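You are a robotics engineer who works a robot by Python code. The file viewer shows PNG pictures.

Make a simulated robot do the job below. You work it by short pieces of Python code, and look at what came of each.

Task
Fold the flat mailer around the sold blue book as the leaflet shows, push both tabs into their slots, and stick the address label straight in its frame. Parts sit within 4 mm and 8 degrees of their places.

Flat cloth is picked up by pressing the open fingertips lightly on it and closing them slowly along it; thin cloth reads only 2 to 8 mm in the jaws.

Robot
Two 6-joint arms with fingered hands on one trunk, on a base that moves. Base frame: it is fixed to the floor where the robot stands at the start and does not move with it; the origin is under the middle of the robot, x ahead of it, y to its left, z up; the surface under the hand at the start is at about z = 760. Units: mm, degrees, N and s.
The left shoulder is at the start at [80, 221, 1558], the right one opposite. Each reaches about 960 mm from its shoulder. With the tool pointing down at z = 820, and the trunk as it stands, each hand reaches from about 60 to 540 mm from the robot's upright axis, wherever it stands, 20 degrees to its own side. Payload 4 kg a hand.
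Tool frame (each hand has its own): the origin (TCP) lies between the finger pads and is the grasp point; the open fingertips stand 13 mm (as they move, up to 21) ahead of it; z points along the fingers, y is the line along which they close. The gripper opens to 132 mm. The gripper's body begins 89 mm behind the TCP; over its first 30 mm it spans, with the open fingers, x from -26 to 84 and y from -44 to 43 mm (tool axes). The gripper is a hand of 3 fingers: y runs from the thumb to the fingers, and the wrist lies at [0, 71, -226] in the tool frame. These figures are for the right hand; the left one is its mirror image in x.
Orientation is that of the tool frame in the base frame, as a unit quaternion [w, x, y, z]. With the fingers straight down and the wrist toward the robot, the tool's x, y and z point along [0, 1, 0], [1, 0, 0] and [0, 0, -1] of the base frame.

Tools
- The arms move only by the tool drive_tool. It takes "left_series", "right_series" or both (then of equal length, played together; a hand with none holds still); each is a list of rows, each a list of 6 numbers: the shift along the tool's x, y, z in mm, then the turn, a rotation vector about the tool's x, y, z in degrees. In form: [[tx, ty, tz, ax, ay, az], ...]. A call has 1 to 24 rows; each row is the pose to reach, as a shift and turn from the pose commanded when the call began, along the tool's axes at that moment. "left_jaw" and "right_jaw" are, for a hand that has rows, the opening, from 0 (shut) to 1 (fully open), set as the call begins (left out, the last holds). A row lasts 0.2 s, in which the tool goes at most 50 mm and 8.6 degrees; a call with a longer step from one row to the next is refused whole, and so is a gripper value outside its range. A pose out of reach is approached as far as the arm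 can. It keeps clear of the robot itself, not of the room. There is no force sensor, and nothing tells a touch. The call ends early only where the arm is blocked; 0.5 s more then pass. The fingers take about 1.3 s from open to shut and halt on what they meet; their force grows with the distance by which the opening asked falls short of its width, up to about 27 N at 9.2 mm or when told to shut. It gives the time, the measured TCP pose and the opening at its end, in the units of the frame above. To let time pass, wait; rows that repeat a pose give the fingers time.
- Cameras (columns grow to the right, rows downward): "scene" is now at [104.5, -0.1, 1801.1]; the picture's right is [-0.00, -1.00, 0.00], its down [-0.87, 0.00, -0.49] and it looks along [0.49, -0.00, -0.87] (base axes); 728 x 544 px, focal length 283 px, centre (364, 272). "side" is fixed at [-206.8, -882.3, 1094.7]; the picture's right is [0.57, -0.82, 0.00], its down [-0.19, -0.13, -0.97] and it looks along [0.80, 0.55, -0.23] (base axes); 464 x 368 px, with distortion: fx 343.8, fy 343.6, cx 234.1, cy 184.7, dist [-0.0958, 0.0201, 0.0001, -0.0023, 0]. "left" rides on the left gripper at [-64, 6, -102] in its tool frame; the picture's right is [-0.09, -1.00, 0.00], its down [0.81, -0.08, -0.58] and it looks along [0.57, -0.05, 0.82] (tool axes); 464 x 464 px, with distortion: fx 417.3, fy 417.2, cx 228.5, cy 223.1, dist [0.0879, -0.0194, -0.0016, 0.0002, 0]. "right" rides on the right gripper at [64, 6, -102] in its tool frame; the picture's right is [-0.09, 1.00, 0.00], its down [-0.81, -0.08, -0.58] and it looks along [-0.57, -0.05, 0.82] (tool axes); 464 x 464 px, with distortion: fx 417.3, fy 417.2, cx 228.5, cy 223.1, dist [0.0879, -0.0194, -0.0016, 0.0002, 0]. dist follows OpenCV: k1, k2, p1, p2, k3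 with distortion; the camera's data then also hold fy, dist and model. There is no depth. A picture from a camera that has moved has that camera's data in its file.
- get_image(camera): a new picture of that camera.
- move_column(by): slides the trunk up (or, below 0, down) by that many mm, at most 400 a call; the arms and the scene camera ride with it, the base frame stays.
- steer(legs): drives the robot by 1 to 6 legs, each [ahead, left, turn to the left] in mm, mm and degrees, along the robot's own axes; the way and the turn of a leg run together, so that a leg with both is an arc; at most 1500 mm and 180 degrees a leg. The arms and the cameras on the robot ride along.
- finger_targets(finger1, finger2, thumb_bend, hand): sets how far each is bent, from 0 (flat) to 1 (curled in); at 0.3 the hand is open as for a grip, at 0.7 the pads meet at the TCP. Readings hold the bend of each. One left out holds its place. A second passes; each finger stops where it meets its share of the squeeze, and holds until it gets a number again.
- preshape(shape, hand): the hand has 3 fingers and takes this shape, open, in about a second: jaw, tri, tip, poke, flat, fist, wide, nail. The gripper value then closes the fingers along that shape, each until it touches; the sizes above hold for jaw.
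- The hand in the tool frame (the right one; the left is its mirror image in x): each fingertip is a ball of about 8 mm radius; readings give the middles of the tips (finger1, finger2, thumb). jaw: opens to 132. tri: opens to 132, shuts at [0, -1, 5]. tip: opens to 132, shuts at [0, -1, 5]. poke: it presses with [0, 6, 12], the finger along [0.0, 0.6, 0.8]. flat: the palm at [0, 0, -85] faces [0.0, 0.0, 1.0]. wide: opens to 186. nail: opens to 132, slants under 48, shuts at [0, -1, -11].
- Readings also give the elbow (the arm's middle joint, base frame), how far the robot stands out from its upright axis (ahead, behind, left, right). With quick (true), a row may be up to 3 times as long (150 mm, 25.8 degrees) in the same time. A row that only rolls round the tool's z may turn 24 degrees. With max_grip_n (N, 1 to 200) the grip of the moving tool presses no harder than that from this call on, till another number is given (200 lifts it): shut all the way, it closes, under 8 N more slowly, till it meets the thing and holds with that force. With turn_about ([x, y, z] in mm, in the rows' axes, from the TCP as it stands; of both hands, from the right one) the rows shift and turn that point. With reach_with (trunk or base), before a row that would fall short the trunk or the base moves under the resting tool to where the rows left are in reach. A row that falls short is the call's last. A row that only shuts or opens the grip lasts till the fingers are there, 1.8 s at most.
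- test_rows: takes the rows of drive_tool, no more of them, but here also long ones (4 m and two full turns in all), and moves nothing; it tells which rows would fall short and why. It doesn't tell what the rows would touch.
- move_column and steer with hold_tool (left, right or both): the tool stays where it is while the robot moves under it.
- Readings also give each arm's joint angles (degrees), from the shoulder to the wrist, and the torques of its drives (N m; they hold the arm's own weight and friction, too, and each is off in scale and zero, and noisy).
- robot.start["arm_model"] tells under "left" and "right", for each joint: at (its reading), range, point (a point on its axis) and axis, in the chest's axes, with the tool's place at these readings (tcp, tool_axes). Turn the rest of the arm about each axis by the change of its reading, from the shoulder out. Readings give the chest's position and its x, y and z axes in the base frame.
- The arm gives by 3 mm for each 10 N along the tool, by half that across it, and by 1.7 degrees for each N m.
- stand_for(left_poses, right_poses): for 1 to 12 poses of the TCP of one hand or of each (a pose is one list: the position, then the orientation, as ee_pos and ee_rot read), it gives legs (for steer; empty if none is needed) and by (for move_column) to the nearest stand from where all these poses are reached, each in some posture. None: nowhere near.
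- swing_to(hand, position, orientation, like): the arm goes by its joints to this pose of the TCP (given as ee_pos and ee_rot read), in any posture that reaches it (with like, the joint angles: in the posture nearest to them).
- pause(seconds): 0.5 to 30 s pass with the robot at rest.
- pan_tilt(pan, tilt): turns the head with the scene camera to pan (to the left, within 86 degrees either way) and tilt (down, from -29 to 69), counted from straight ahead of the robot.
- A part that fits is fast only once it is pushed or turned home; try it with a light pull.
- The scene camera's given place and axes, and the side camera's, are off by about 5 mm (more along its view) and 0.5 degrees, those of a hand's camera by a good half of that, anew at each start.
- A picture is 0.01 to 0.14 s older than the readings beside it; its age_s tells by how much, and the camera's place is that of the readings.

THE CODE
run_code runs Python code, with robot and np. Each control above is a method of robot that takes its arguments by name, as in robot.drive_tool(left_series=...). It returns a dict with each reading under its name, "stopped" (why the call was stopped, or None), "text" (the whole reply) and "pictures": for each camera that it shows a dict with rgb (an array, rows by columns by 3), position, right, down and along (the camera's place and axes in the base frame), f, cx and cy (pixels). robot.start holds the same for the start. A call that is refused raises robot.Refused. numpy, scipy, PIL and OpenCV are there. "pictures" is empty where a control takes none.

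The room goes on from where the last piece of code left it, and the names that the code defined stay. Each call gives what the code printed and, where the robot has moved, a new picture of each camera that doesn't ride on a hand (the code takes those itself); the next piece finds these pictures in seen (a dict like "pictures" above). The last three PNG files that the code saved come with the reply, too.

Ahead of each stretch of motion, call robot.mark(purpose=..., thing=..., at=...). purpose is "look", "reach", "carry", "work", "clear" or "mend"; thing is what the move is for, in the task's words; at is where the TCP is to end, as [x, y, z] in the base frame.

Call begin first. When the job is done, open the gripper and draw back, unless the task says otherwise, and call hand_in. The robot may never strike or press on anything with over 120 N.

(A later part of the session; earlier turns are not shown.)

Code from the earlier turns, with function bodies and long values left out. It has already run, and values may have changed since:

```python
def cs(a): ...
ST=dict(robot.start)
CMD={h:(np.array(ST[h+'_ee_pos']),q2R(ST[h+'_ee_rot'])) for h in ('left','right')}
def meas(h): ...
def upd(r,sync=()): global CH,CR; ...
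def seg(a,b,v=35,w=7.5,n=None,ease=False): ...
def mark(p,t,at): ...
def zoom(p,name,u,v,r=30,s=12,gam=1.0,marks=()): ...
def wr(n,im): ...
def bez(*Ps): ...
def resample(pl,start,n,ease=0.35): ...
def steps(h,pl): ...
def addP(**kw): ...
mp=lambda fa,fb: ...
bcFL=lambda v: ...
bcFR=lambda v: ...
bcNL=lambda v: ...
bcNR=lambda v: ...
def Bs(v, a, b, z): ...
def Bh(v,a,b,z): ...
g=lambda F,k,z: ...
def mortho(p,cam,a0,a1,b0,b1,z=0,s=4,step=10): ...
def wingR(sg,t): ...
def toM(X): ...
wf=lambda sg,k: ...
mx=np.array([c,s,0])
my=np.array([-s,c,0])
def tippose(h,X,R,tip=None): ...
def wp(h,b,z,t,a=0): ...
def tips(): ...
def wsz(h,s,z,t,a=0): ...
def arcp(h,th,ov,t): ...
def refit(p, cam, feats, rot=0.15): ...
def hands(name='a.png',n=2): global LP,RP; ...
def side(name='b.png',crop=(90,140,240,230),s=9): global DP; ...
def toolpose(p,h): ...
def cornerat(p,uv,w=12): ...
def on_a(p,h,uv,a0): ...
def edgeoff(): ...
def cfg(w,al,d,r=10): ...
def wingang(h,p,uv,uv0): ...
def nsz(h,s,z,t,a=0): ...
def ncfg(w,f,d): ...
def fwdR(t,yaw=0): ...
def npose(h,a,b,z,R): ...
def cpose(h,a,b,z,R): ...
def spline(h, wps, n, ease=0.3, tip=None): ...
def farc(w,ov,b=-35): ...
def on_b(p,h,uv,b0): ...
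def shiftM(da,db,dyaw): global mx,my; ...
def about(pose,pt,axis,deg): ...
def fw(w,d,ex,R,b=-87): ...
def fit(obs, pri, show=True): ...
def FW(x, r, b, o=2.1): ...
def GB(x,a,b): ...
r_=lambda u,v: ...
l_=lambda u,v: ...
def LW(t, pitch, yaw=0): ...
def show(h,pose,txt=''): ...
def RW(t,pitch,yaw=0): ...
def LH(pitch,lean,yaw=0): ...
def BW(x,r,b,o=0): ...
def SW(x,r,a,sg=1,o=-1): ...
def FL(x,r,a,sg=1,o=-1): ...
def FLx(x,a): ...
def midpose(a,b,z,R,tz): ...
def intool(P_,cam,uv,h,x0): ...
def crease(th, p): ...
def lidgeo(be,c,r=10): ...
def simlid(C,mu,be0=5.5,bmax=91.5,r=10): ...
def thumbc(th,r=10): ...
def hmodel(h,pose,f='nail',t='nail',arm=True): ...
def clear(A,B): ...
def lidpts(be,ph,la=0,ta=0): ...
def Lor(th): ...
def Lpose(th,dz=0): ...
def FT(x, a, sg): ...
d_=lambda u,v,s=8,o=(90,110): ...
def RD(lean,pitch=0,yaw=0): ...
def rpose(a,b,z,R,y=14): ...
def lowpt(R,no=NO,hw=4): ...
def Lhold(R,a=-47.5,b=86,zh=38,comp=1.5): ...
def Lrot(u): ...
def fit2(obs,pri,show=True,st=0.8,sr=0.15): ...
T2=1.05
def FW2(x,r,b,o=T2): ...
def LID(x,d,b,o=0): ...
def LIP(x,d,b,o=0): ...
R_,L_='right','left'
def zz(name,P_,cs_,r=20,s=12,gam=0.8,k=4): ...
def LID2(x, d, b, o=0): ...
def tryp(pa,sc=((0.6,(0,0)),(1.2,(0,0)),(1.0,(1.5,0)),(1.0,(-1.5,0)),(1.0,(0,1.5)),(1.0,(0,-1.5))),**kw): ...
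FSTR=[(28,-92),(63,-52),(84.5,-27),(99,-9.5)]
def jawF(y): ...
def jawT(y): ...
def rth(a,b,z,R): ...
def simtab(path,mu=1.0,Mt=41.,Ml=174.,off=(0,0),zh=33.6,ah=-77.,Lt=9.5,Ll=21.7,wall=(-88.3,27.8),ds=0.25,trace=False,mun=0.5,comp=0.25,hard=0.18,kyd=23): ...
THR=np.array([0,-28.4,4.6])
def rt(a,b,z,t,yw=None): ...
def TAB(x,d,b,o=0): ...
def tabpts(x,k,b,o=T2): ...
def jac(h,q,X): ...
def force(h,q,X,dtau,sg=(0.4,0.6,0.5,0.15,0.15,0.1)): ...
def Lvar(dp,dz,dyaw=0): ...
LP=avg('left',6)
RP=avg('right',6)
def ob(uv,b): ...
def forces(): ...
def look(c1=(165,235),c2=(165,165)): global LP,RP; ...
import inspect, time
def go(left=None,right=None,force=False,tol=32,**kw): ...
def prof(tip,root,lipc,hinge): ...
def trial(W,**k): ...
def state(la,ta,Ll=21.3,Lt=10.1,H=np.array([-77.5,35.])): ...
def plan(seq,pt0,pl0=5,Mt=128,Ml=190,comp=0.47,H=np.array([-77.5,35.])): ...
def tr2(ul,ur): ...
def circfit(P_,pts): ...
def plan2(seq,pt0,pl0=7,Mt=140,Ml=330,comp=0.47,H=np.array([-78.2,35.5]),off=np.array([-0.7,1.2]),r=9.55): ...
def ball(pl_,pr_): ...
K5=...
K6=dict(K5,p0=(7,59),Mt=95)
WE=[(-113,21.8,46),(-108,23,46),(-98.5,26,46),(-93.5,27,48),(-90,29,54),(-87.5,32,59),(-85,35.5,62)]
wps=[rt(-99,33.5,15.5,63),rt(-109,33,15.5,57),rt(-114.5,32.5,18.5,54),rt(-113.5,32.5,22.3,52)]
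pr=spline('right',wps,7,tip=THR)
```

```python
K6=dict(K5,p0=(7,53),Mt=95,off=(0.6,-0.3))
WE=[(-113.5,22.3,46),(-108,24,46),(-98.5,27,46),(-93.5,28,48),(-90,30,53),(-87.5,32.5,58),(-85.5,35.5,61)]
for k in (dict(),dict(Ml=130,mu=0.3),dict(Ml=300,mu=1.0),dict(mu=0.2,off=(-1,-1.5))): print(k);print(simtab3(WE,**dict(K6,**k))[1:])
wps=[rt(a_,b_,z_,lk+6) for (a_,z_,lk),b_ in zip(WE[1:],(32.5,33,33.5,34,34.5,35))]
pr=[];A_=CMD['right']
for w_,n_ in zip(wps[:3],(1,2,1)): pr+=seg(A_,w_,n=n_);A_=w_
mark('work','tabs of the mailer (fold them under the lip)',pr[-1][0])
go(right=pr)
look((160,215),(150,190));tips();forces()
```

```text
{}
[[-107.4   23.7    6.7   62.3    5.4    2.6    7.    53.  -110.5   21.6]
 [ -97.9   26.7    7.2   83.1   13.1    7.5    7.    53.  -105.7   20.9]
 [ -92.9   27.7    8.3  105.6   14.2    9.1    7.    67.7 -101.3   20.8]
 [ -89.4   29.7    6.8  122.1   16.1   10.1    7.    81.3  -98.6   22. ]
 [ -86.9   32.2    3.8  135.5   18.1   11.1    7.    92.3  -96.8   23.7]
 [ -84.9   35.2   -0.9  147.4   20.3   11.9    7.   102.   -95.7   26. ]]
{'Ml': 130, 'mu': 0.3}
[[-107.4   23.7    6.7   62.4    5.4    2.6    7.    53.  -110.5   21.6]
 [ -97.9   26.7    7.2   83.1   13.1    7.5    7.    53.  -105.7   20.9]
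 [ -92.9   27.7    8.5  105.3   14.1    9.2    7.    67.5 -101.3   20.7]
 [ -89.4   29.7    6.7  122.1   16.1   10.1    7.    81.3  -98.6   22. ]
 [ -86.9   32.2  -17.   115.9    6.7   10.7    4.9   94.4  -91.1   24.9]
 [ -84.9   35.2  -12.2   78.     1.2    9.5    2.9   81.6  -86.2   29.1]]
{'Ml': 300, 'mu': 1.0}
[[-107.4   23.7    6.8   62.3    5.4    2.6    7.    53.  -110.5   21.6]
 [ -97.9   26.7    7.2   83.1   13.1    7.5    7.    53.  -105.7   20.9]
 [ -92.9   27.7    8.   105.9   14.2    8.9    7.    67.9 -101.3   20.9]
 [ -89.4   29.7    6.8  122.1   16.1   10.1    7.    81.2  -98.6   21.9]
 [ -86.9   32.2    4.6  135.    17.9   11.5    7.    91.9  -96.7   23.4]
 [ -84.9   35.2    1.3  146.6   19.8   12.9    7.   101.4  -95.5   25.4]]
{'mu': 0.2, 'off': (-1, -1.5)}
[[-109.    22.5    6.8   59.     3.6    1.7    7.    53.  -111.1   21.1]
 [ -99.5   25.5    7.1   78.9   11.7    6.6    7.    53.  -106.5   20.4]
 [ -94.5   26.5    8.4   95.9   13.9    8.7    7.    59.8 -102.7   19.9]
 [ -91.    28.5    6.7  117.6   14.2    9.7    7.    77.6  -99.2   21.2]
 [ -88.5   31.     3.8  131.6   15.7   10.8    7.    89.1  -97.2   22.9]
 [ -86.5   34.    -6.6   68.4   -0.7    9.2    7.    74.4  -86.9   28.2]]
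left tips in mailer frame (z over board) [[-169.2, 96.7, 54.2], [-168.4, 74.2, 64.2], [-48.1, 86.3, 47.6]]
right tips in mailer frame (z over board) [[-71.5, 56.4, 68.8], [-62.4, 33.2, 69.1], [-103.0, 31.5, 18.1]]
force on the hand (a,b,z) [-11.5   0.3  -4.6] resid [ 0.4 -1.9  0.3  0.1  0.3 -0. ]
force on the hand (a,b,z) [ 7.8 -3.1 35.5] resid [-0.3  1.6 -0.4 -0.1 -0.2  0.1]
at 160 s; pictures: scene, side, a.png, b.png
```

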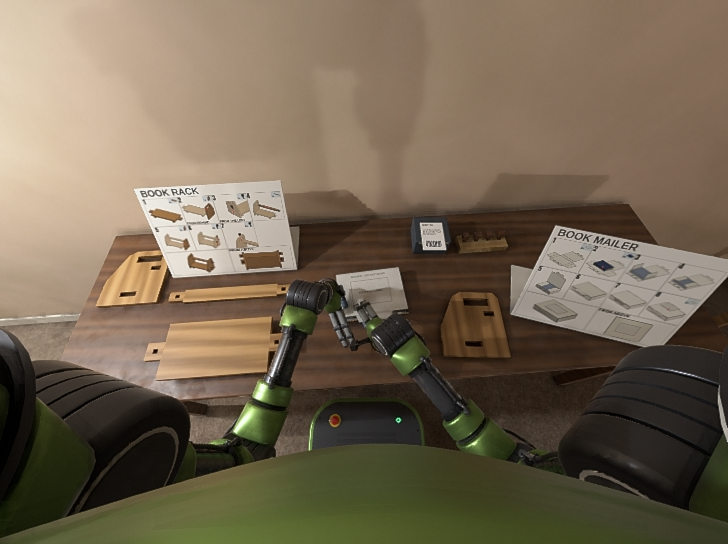

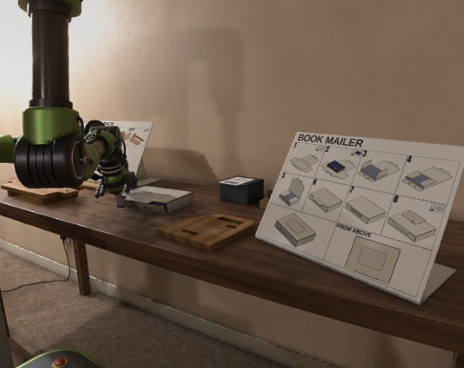

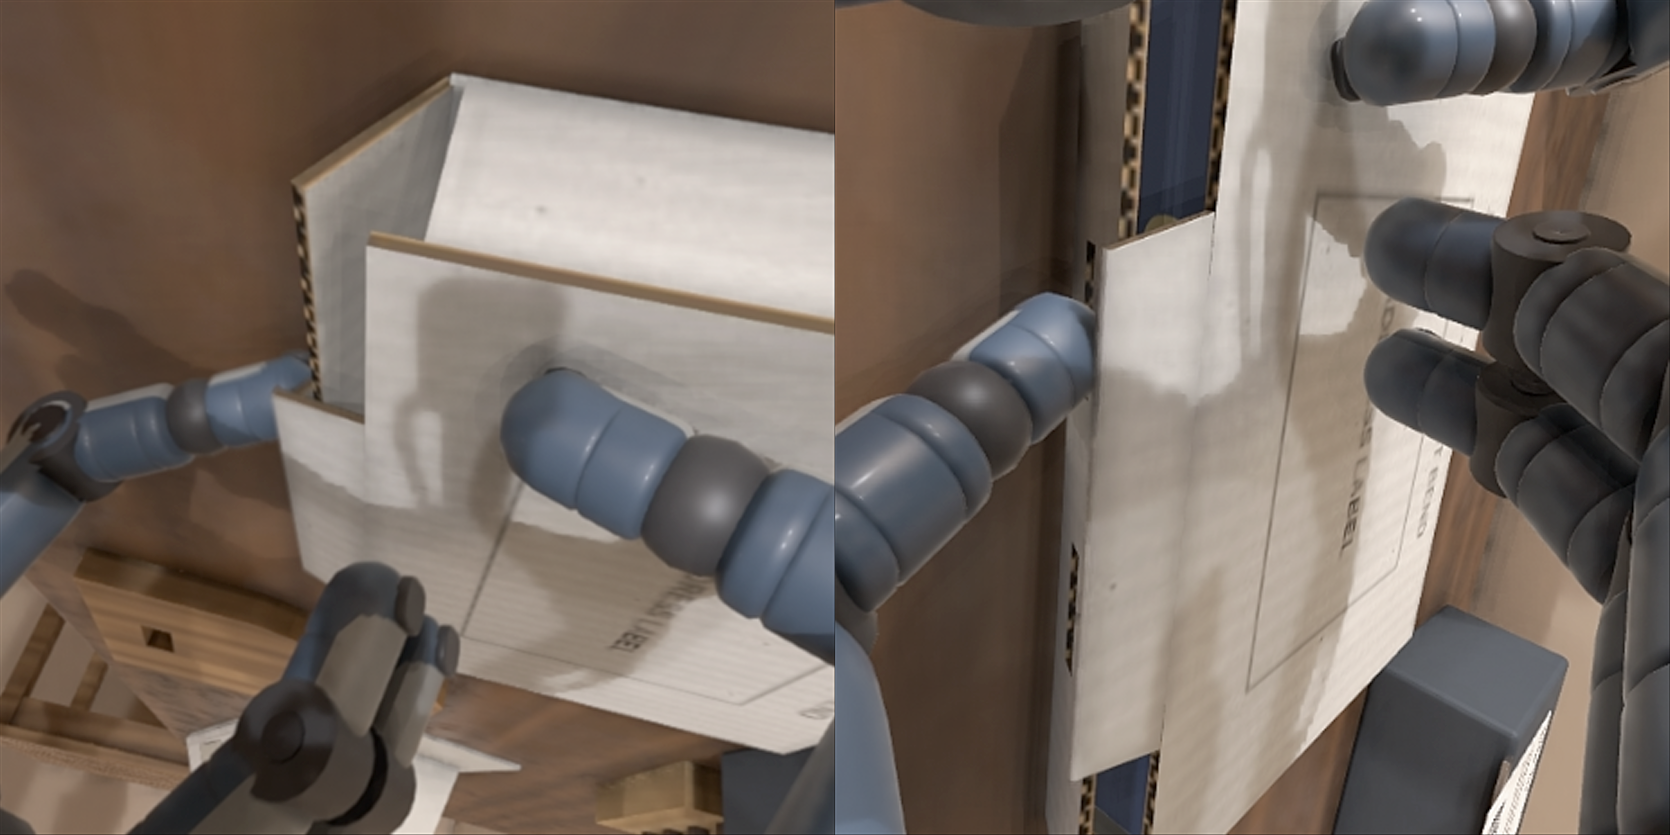

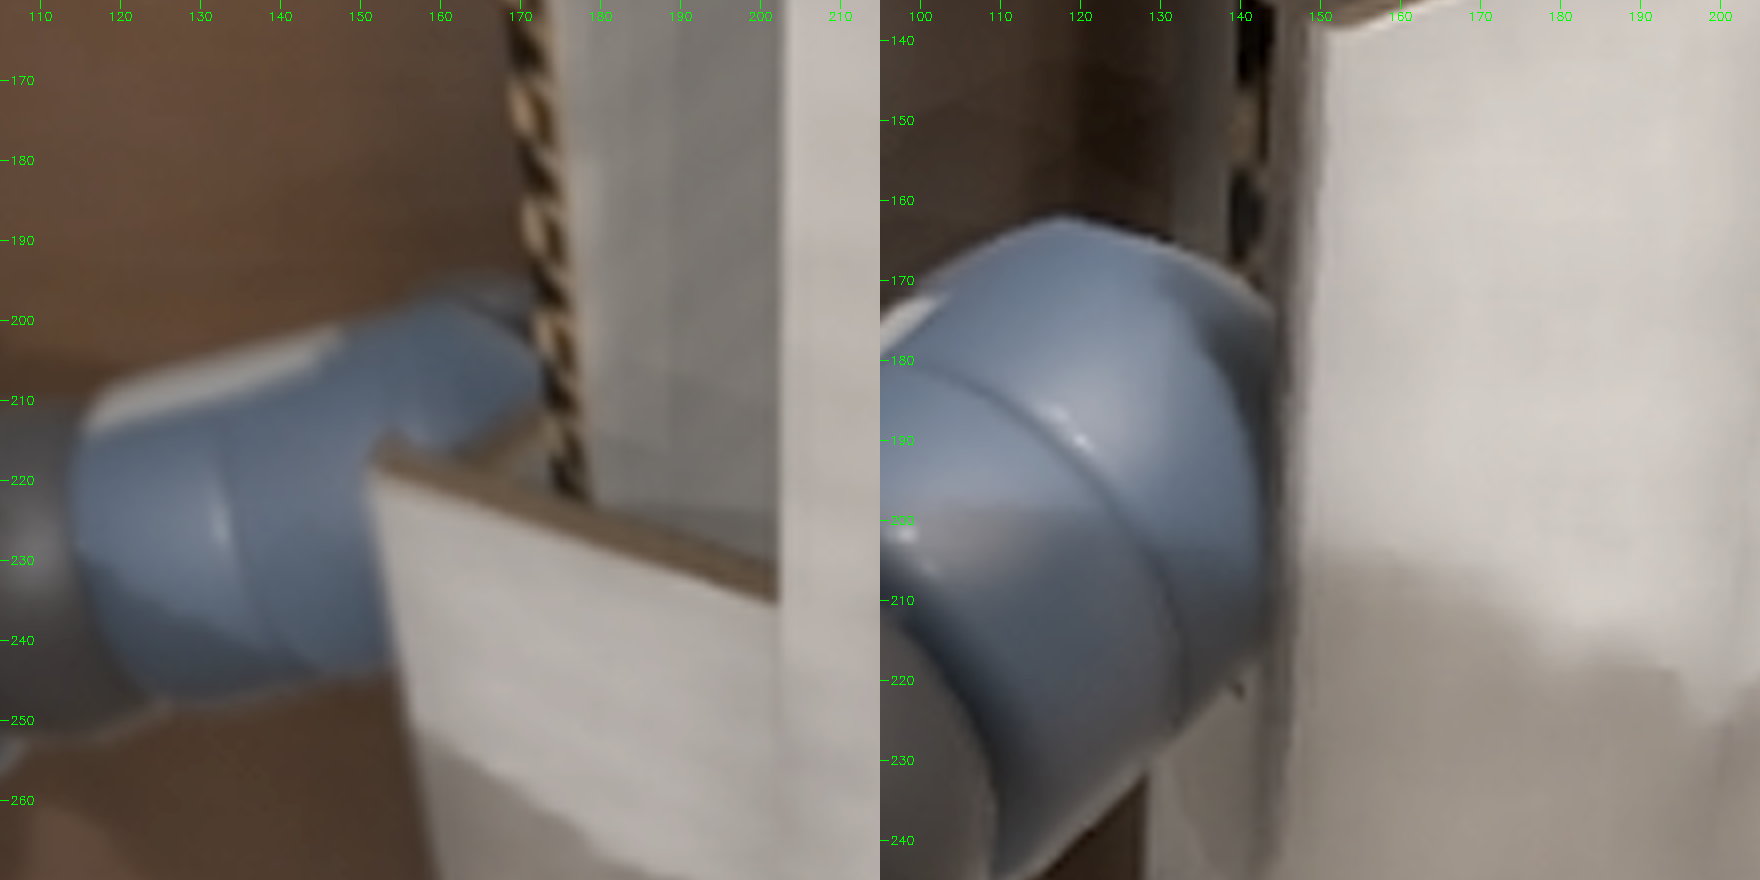

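```python
print('edge',ob((162,216.5),44.6+1.7),ob((172.5,210.5),43.2+1.7),'lipc',tr2((152,219),(151,138.5)),'hinge',ob((202.2,235.3),56.2+1.7),'ball',tr2((155,220),(121.5,192.3)))
print('wall top', ob((164.7,102),104.4+1.7), 'lid corner',ob((205,137),105.5+1.7),'wall hinge',ob((252,42),104.4+1.7))
print('ball by readings',toM(meas('right')[0]+meas('right')[1]@THR))
wr('b.png',np.hstack([zoom(LP,None,165,215,25,18,0.6),zoom(RP,None,135,215,25,18,0.6)]))
```

```text
edge [-97.6  25.5] [-94.9  21. ] lipc (array([-99. ,  50.6,  30.9]), [0.9, 0.9]) hinge [-79.4  36.5] ball (array([-101.9,   34. ,   22. ]), [1.7, 1.7])
wall top [-91.1  29.1] lid corner [-78.5  38.9] wall hinge [-74.4  -0.8]
ball by readings [-99.   33.6  24.6]
at 160 s; pictures: b.png
```

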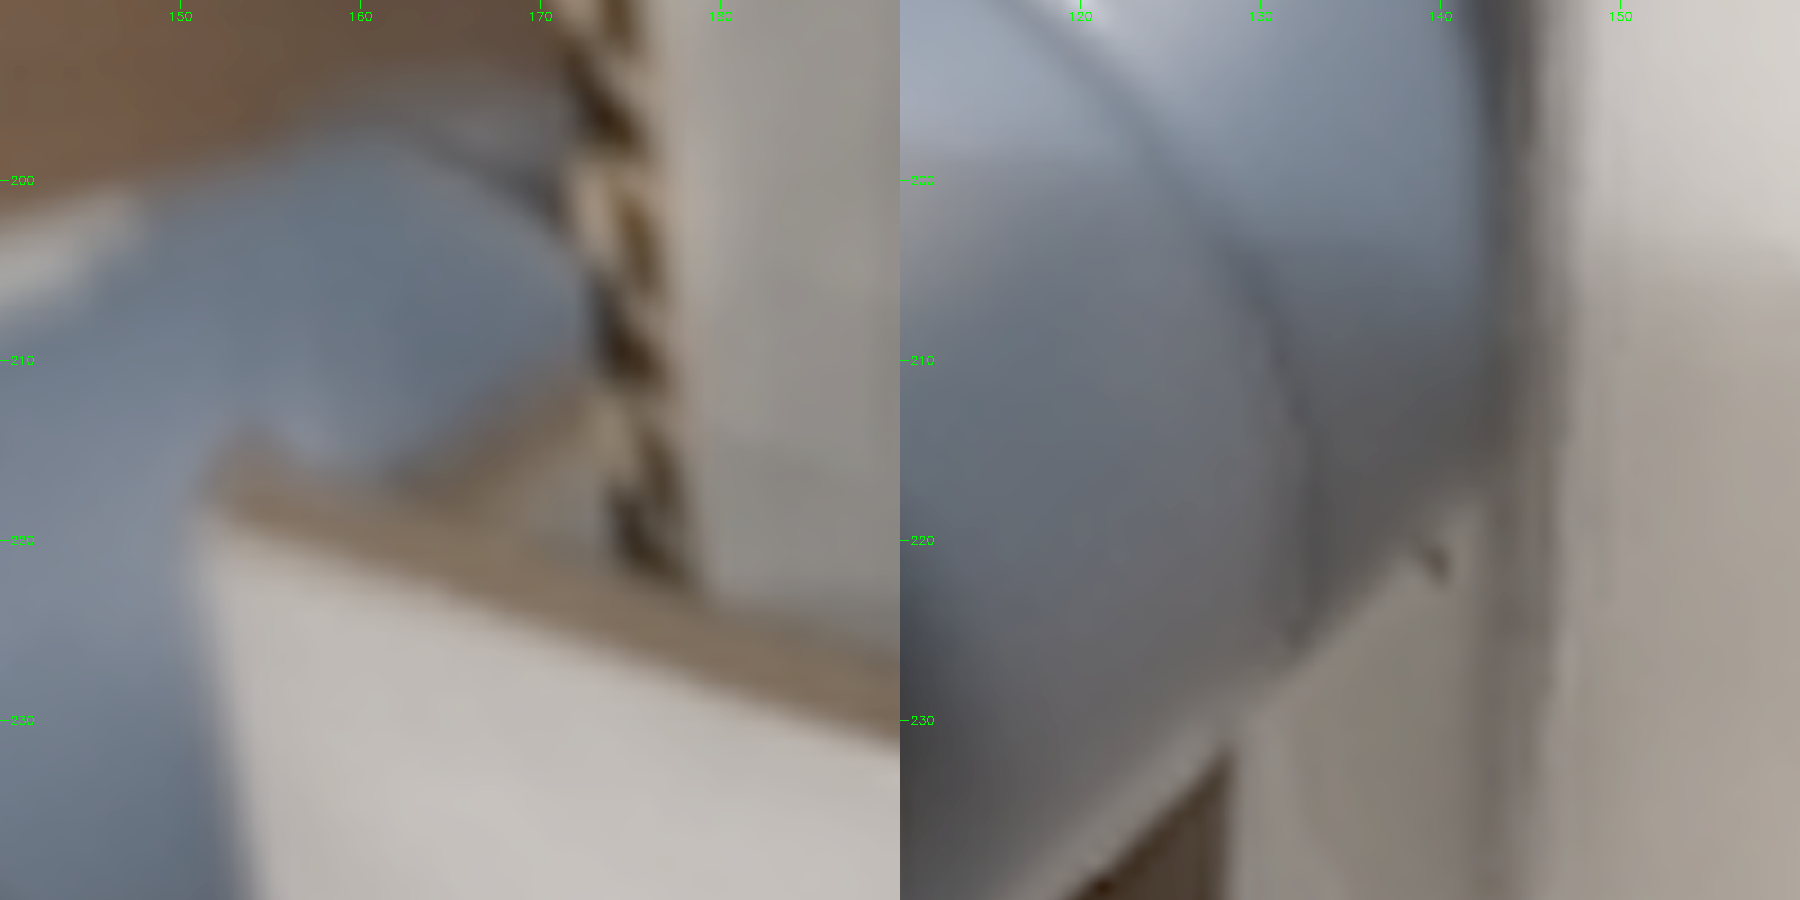

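```python
wps=[rt(-90.7,34,32,58),rt(-88.5,34.5,36,62)]
pr=[];A_=CMD['right']
for w_,n_ in zip(wps,(2,2)): pr+=seg(A_,w_,n=n_);A_=w_
mark('work','tabs of the mailer (fold them under the lip)',pr[-1][0])
go(right=pr)
look((160,225),(150,190));tips();forces()
wr('c.png',np.hstack([zoom(LP,None,165,225,25,18,0.6),zoom(RP,None,135,170,50,9,0.6)]))
```

```text
left tips in mailer frame (z over board) [[-167.9, 96.0, 53.5], [-167.1, 73.6, 63.5], [-45.2, 86.5, 47.6]]
right tips in mailer frame (z over board) [[-73.8, 52.3, 79.5], [-64.7, 29.1, 79.9], [-96.5, 31.5, 29.9]]
force on the hand (a,b,z) [-12.1  -0.9 -12.7] resid [ 0.3 -3.1 -0.3  0.   0.6 -0. ]
force on the hand (a,b,z) [ 9.   0.5 35.5] resid [-0.4  1.4 -0.3 -0.1 -0.2  0.1]
at 161 s; pictures: scene, side, a.png, b.png, c.png
```

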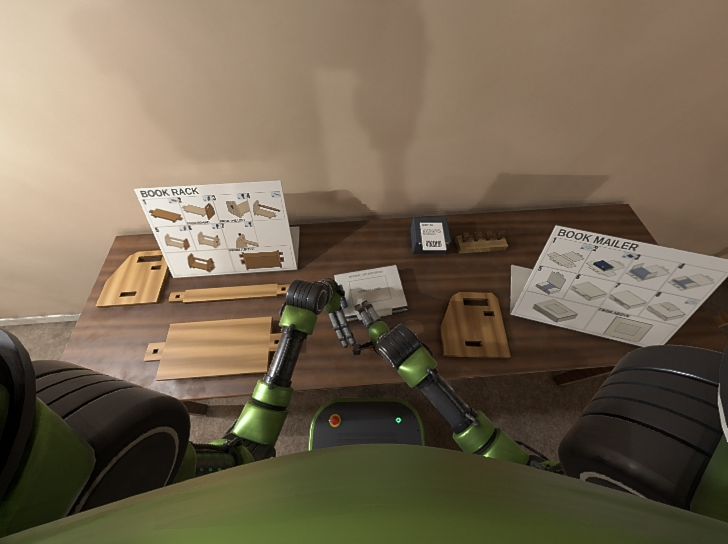

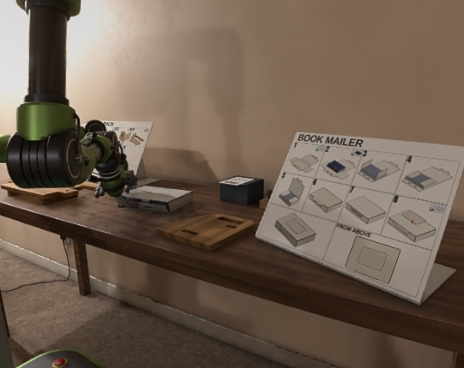

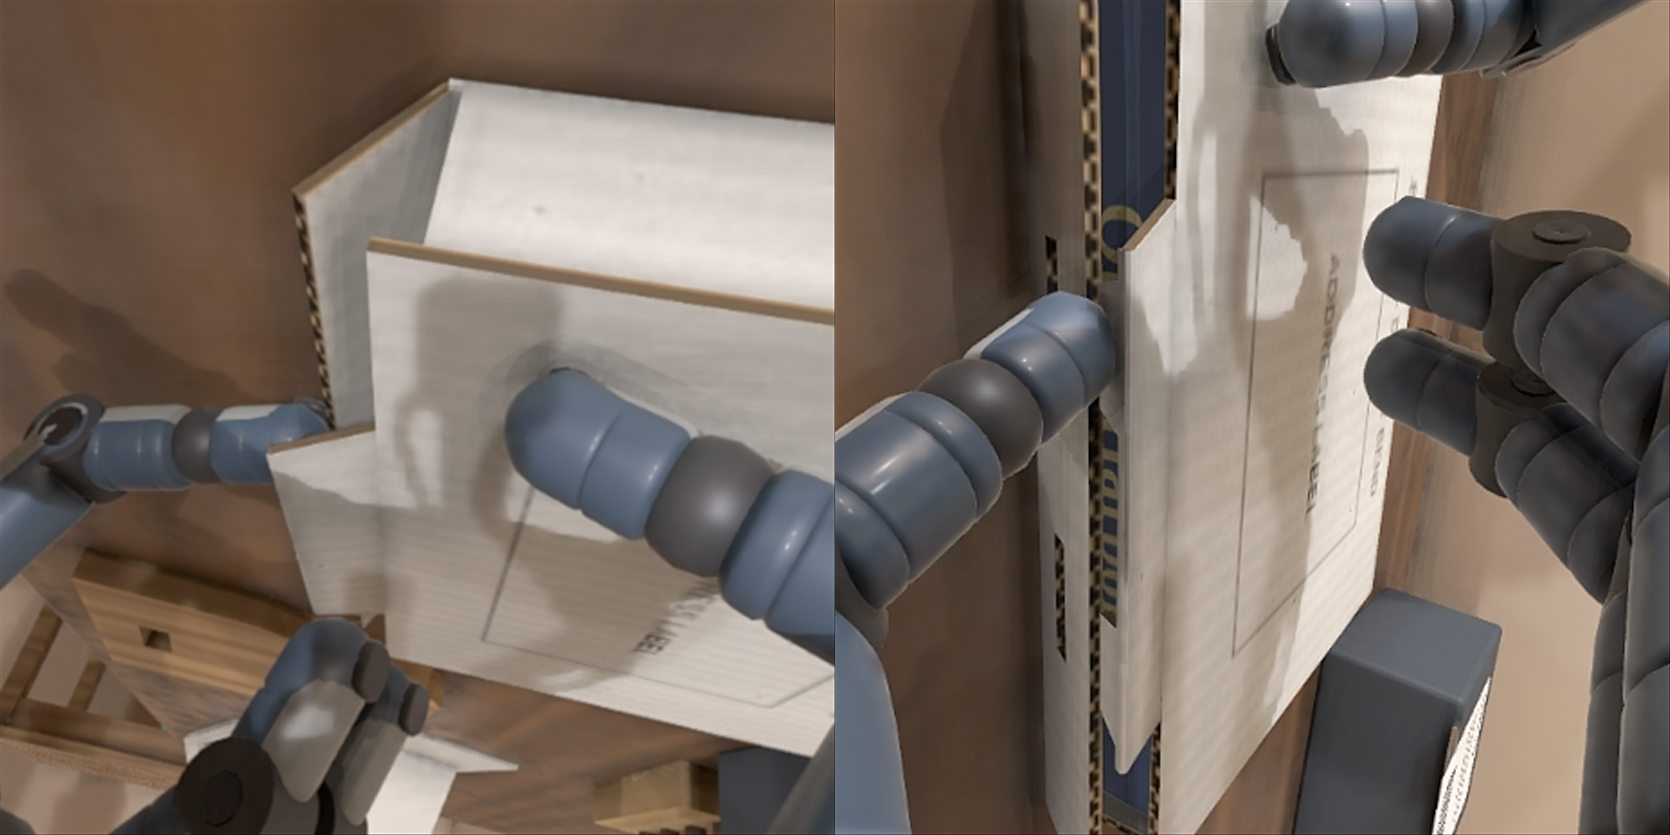

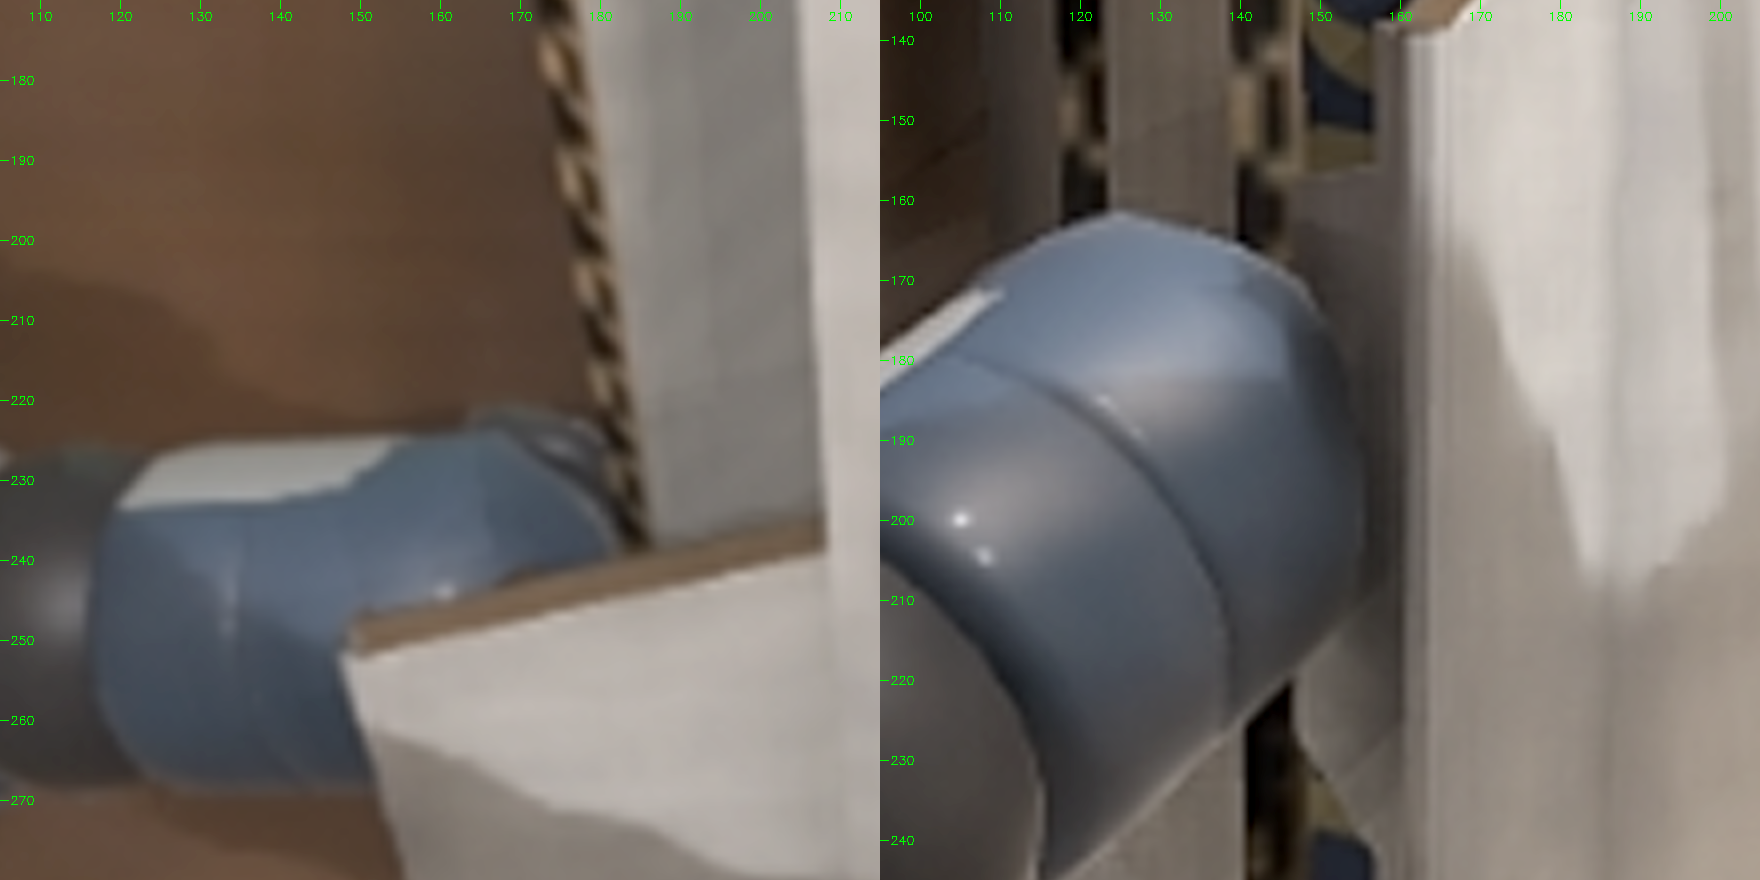

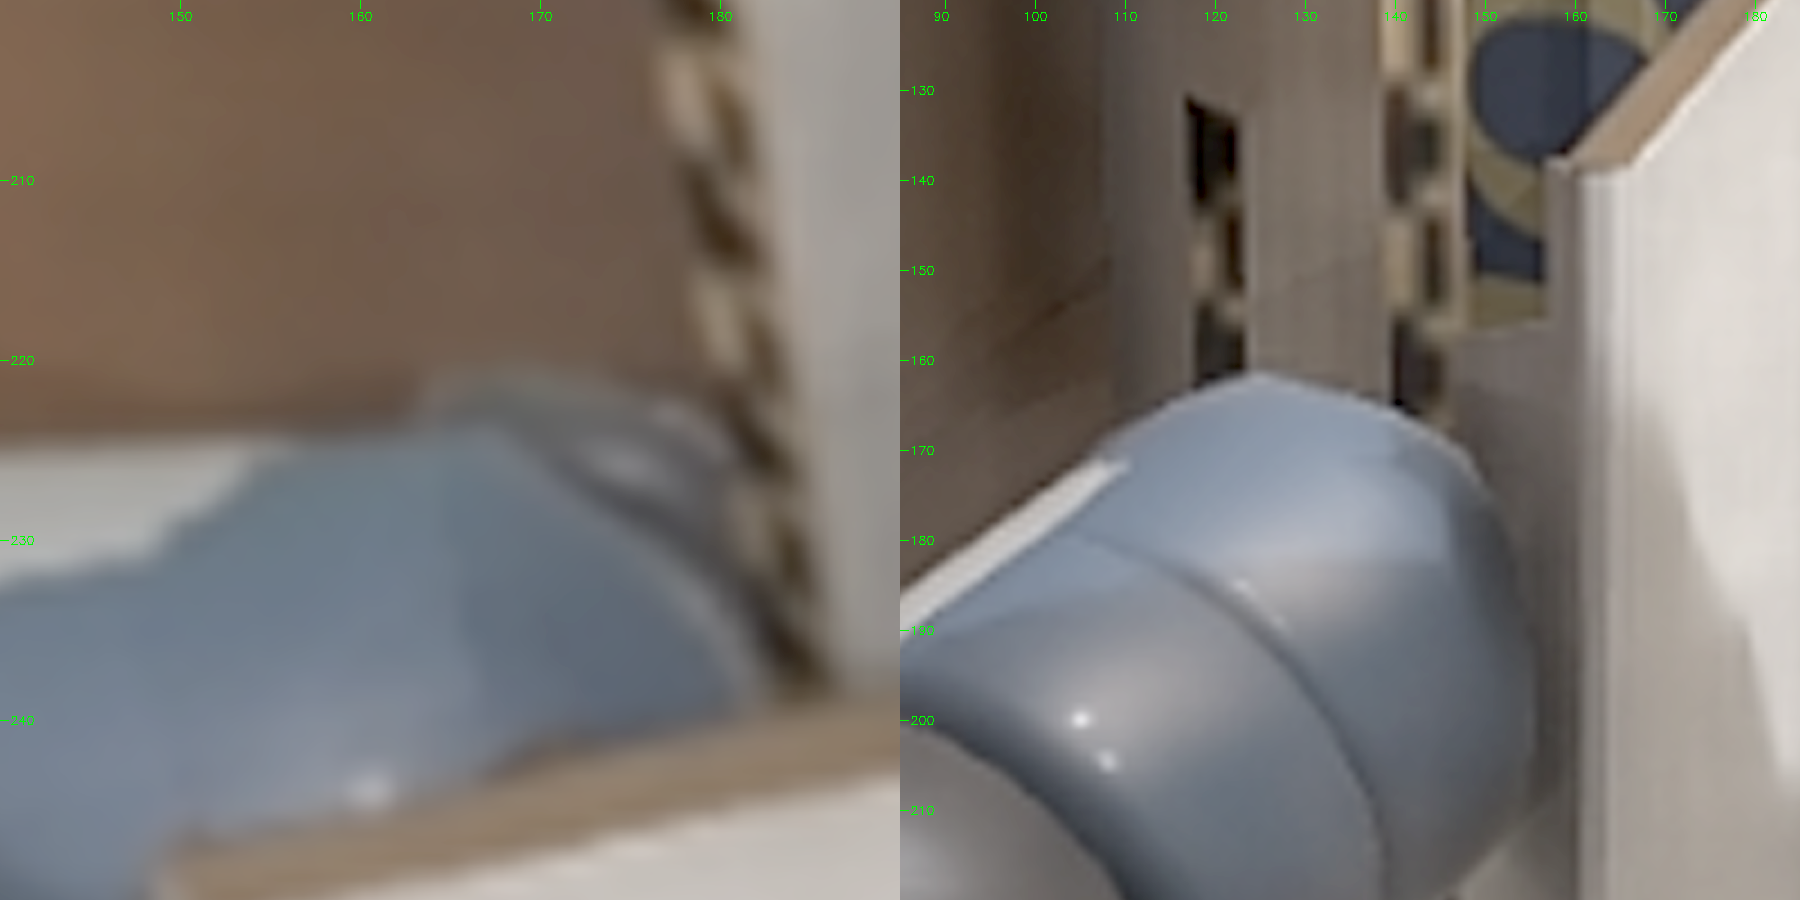

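```python
zz('a.png',LP,[(205,140),(165,106),(250,45),(208,238),(150,250),(175,340),(213,342),(216,364)],r=14,s=16)
zz('b.png',RP,[(150,157),(150,228),(150,395),(152,345),(162,138),(188,113),(160,425),(182,400)],r=14,s=16,gam=0.7)
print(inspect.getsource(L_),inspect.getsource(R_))
```

```text
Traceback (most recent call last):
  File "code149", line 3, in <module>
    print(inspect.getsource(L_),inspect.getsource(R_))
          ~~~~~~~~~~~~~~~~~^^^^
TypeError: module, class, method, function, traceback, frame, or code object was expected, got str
at 161 s; pictures: a.png, b.png
```

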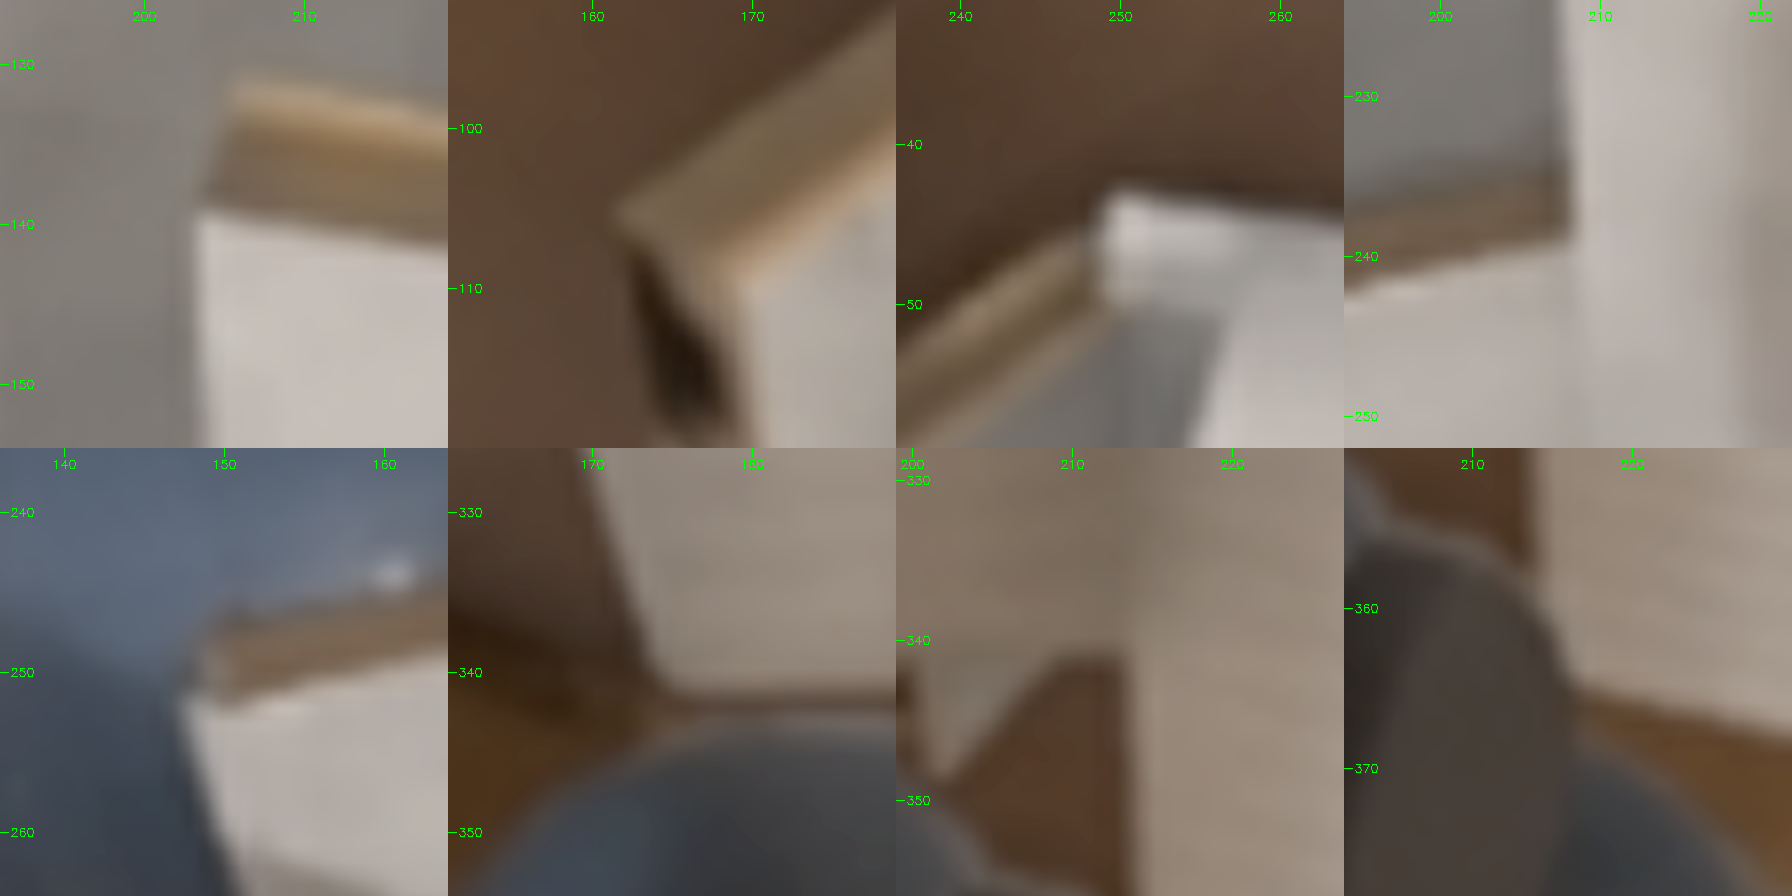

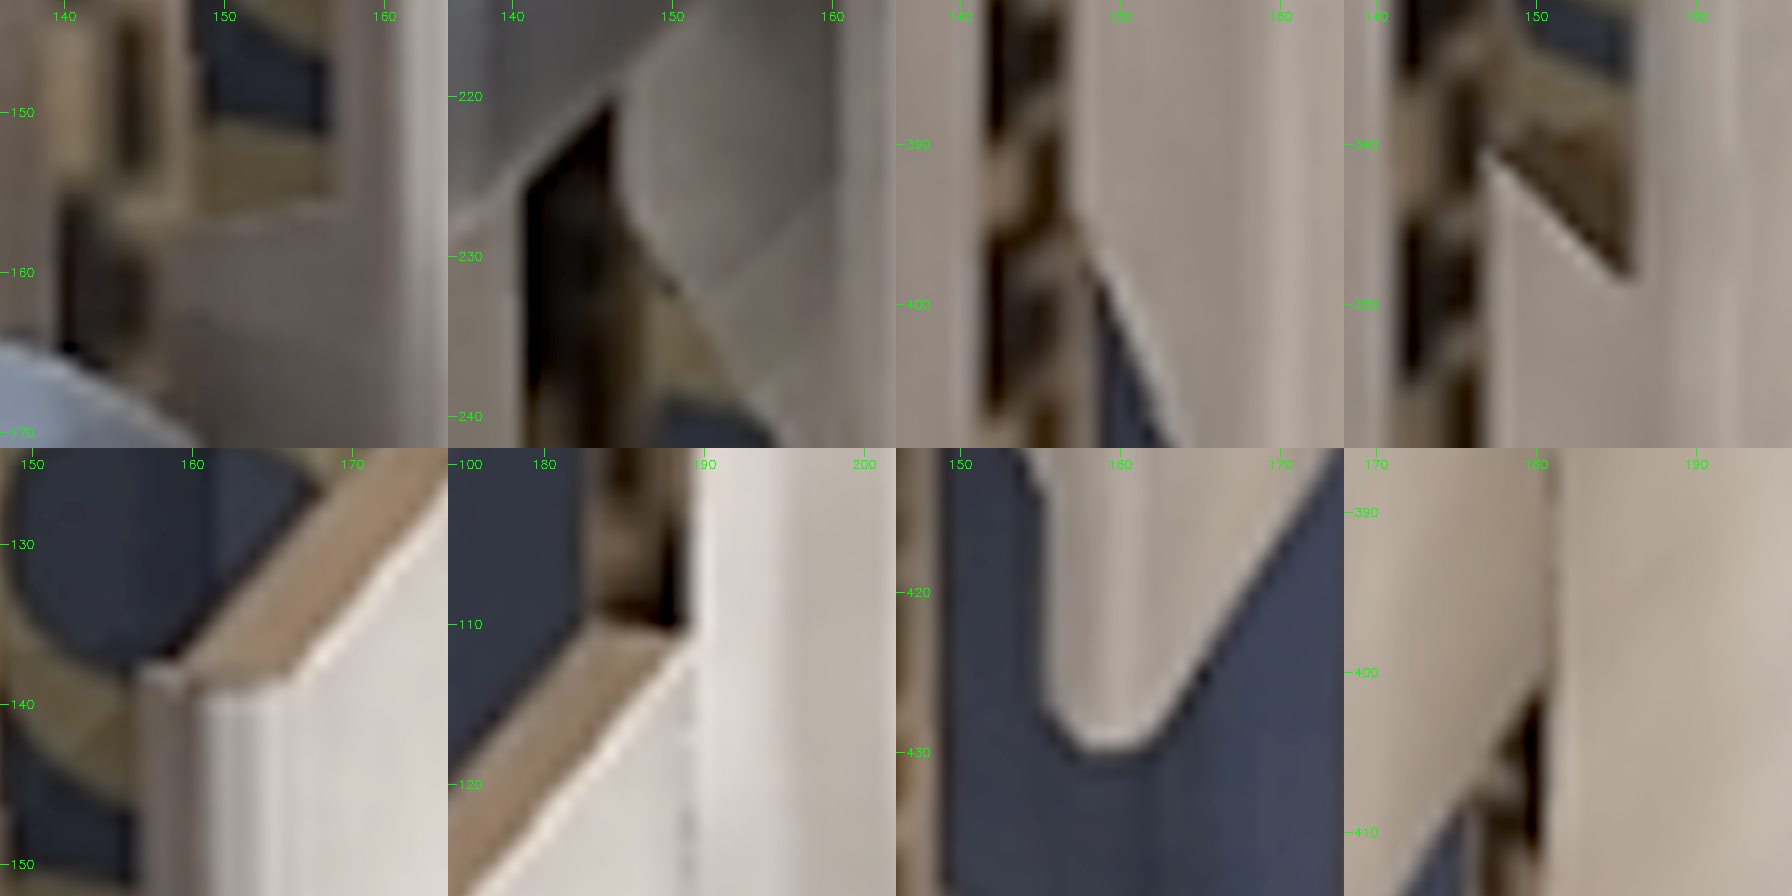

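```python
def TB(x,d,b,o=T2):
    K=LIP(x,20.8,0);c,s=cs(x['be']+x['ph']+x['la']+x['ta']);return (K[0]+d*c+o*s,b,K[2]+d*s-o*c)
lid=lambda b,o=T2,d=0:(lambda x:LID(x,x['L']+d,b,o))
lip=lambda d,b,o=T2:(lambda x:LIP(x,d,b,o))
tab=lambda d,b,o=T2:(lambda x:TB(x,d,b,o))
fwl=lambda r,b,o=T2:(lambda x:FW2(x,r,b,o))
def O_(P_,h,uv,f,sg=0.7): return (P_,h,np.atleast_2d(uv),f,sg)
obs=[O_(LP,L_,(203.2,139),lid(105.5)),O_(LP,L_,(205.5,131),lid(105.5,-T2)),O_(LP,L_,(161.5,105.5),fwl(33.6,104.4)),O_(LP,L_,(169,110),fwl(33.6,104.4,-T2)),
O_(LP,L_,(208.3,239),lip(0,56.2)),O_(LP,L_,(150.5,252.7),lip(20.8,50.5)),O_(LP,L_,(175,341),lip(20.8,-50.5)),O_(LP,L_,(213.3,341),lip(0,-56.2)),O_(LP,L_,(215.3,364.5),lid(-105.5),1.2),
O_(RP,R_,(145.8,157.8),tab(10.1,43.1)),O_(RP,R_,(156.7,155.7),tab(1.3,45.4)),O_(RP,R_,(146.3,226.8),tab(10.1,20.7)),O_(RP,R_,(147,340.5),tab(10.1,-20.7)),O_(RP,R_,(156,348.7),tab(1.3,-18.7)),O_(RP,R_,(147.3,394.5),tab(10.1,-43.1),1.2),
O_(RP,R_,(166,138.7),lip(20.8,50.5)),O_(RP,R_,(189,111),lip(0,56.2)),O_(RP,R_,(162.5,429),lip(20.8,-50.5)),O_(RP,R_,(180.7,400),lip(0,-56.2)),O_(RP,R_,(116.5,130.5),fwl(12.4,46.8),1.)]
PR=dict(be=(92,1),ph=(88,1.5),la=(0,30),ta=(120,40),w=(60,10),L=(148.7,0.5))
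x=fit2(obs,PR)
```

```text
da=4.2(0.8) db=3.0(0.7) dy=2.7(0.1) dz=-0.2(0.3) be=92.0(0.7) ph=88.1(0.7) la=-17.3(0.5) ta=137.5(1.0) w=58.9(1.1) L=148.7(0.4) 
 res [2.2, 0.6, 1.2, 1.6, 1.5, 0.2, 0.8, 0.1, 1.3, 0.3, 0.3, 2.1, 0.6, 1.1, 1.0, 1.0, 0.1, 0.5, 0.6, 1.0] 
 cam [-0.1, 0.5, 0.7, 0.1, -0.0, 0.0, 0.0, -0.6, 1.1, 0.1, -0.0, -0.1]
at 161 s; pictures: none, as the robot has not moved
```

```python
shiftM(x['da'],x['db'],x['dy'])
tips()
p,R=meas('left');print('tool axes in M',np.array([[v@mx,v@my,v[2]] for v in R.T]).round(2).tolist(),toM(p))
for y in (99,74,58,45,35,25,14,8):
    F=jawF(y);print(y,[toM(p+R@np.array([x0,*F[3]])).round(1).tolist() for x0 in (-12,12)],'joint',toM(p+R@np.array([-12,*F[2]])).round(0))
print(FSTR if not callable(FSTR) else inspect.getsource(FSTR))
print(ST['left_bend'],ST['left_fingertips'])
```

```text
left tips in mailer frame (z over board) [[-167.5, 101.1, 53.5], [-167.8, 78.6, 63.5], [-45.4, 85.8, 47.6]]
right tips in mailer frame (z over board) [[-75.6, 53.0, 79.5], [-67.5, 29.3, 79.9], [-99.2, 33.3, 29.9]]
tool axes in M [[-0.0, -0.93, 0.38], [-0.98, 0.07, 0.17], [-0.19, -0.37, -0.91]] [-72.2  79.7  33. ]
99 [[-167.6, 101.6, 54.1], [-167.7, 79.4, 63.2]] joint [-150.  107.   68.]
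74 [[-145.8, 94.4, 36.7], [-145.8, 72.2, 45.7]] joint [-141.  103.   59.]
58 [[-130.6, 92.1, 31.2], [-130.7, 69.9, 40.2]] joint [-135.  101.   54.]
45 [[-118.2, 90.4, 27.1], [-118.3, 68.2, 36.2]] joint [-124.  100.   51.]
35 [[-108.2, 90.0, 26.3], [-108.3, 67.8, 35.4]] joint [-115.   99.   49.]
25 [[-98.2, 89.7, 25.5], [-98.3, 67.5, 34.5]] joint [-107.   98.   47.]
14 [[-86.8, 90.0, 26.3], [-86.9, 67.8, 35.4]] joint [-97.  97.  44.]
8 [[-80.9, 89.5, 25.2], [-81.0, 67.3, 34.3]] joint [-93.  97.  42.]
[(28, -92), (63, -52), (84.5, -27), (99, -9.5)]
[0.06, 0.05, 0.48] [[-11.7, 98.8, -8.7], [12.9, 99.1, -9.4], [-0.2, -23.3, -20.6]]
at 161 s; pictures: none, as the robot has not moved
```

```python
wps=[rt(-101,33,30.5,61),rt(-111,33,29,60),rt(-113.5,33,38,59),rt(-106,33,46.5,58),rt(-96,33,47,58)]
pr=spline('right',wps,9,tip=THR);print(steps('right',pr))
mark('work','front wall of the mailer (stand it up)',CMD['left'][0])
upd(robot.finger_targets(finger1=0.69,hand='left'))
mark('reach','lip of the mailer',pr[-1][0])
go(right=pr)
print(ST['left_bend'])
look((200,160),(150,190));tips();forces()
```

```text
(np.float64(7.239895493651917), np.float64(1.3561140837896448))
[0.71, 0.05, 0.48]
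left tips in mailer frame (z over board) [[-80.5, 89.4, 27.5], [-169.0, 78.1, 64.9], [-45.6, 85.6, 48.0]]
right tips in mailer frame (z over board) [[-72.0, 55.2, 93.4], [-62.8, 32.0, 93.8], [-96.8, 33.6, 45.1]]
force on the hand (a,b,z) [ 0.8  0.1 -0.3] resid [ 0.4 -2.3  0.1  0.1  0.4 -0. ]
force on the hand (a,b,z) [ 5.4 -0.9 37.2] resid [-0.8  1.2 -0.1 -0.2 -0.2 -0. ]
at 165 s; pictures: scene, side, a.png, b.png
```

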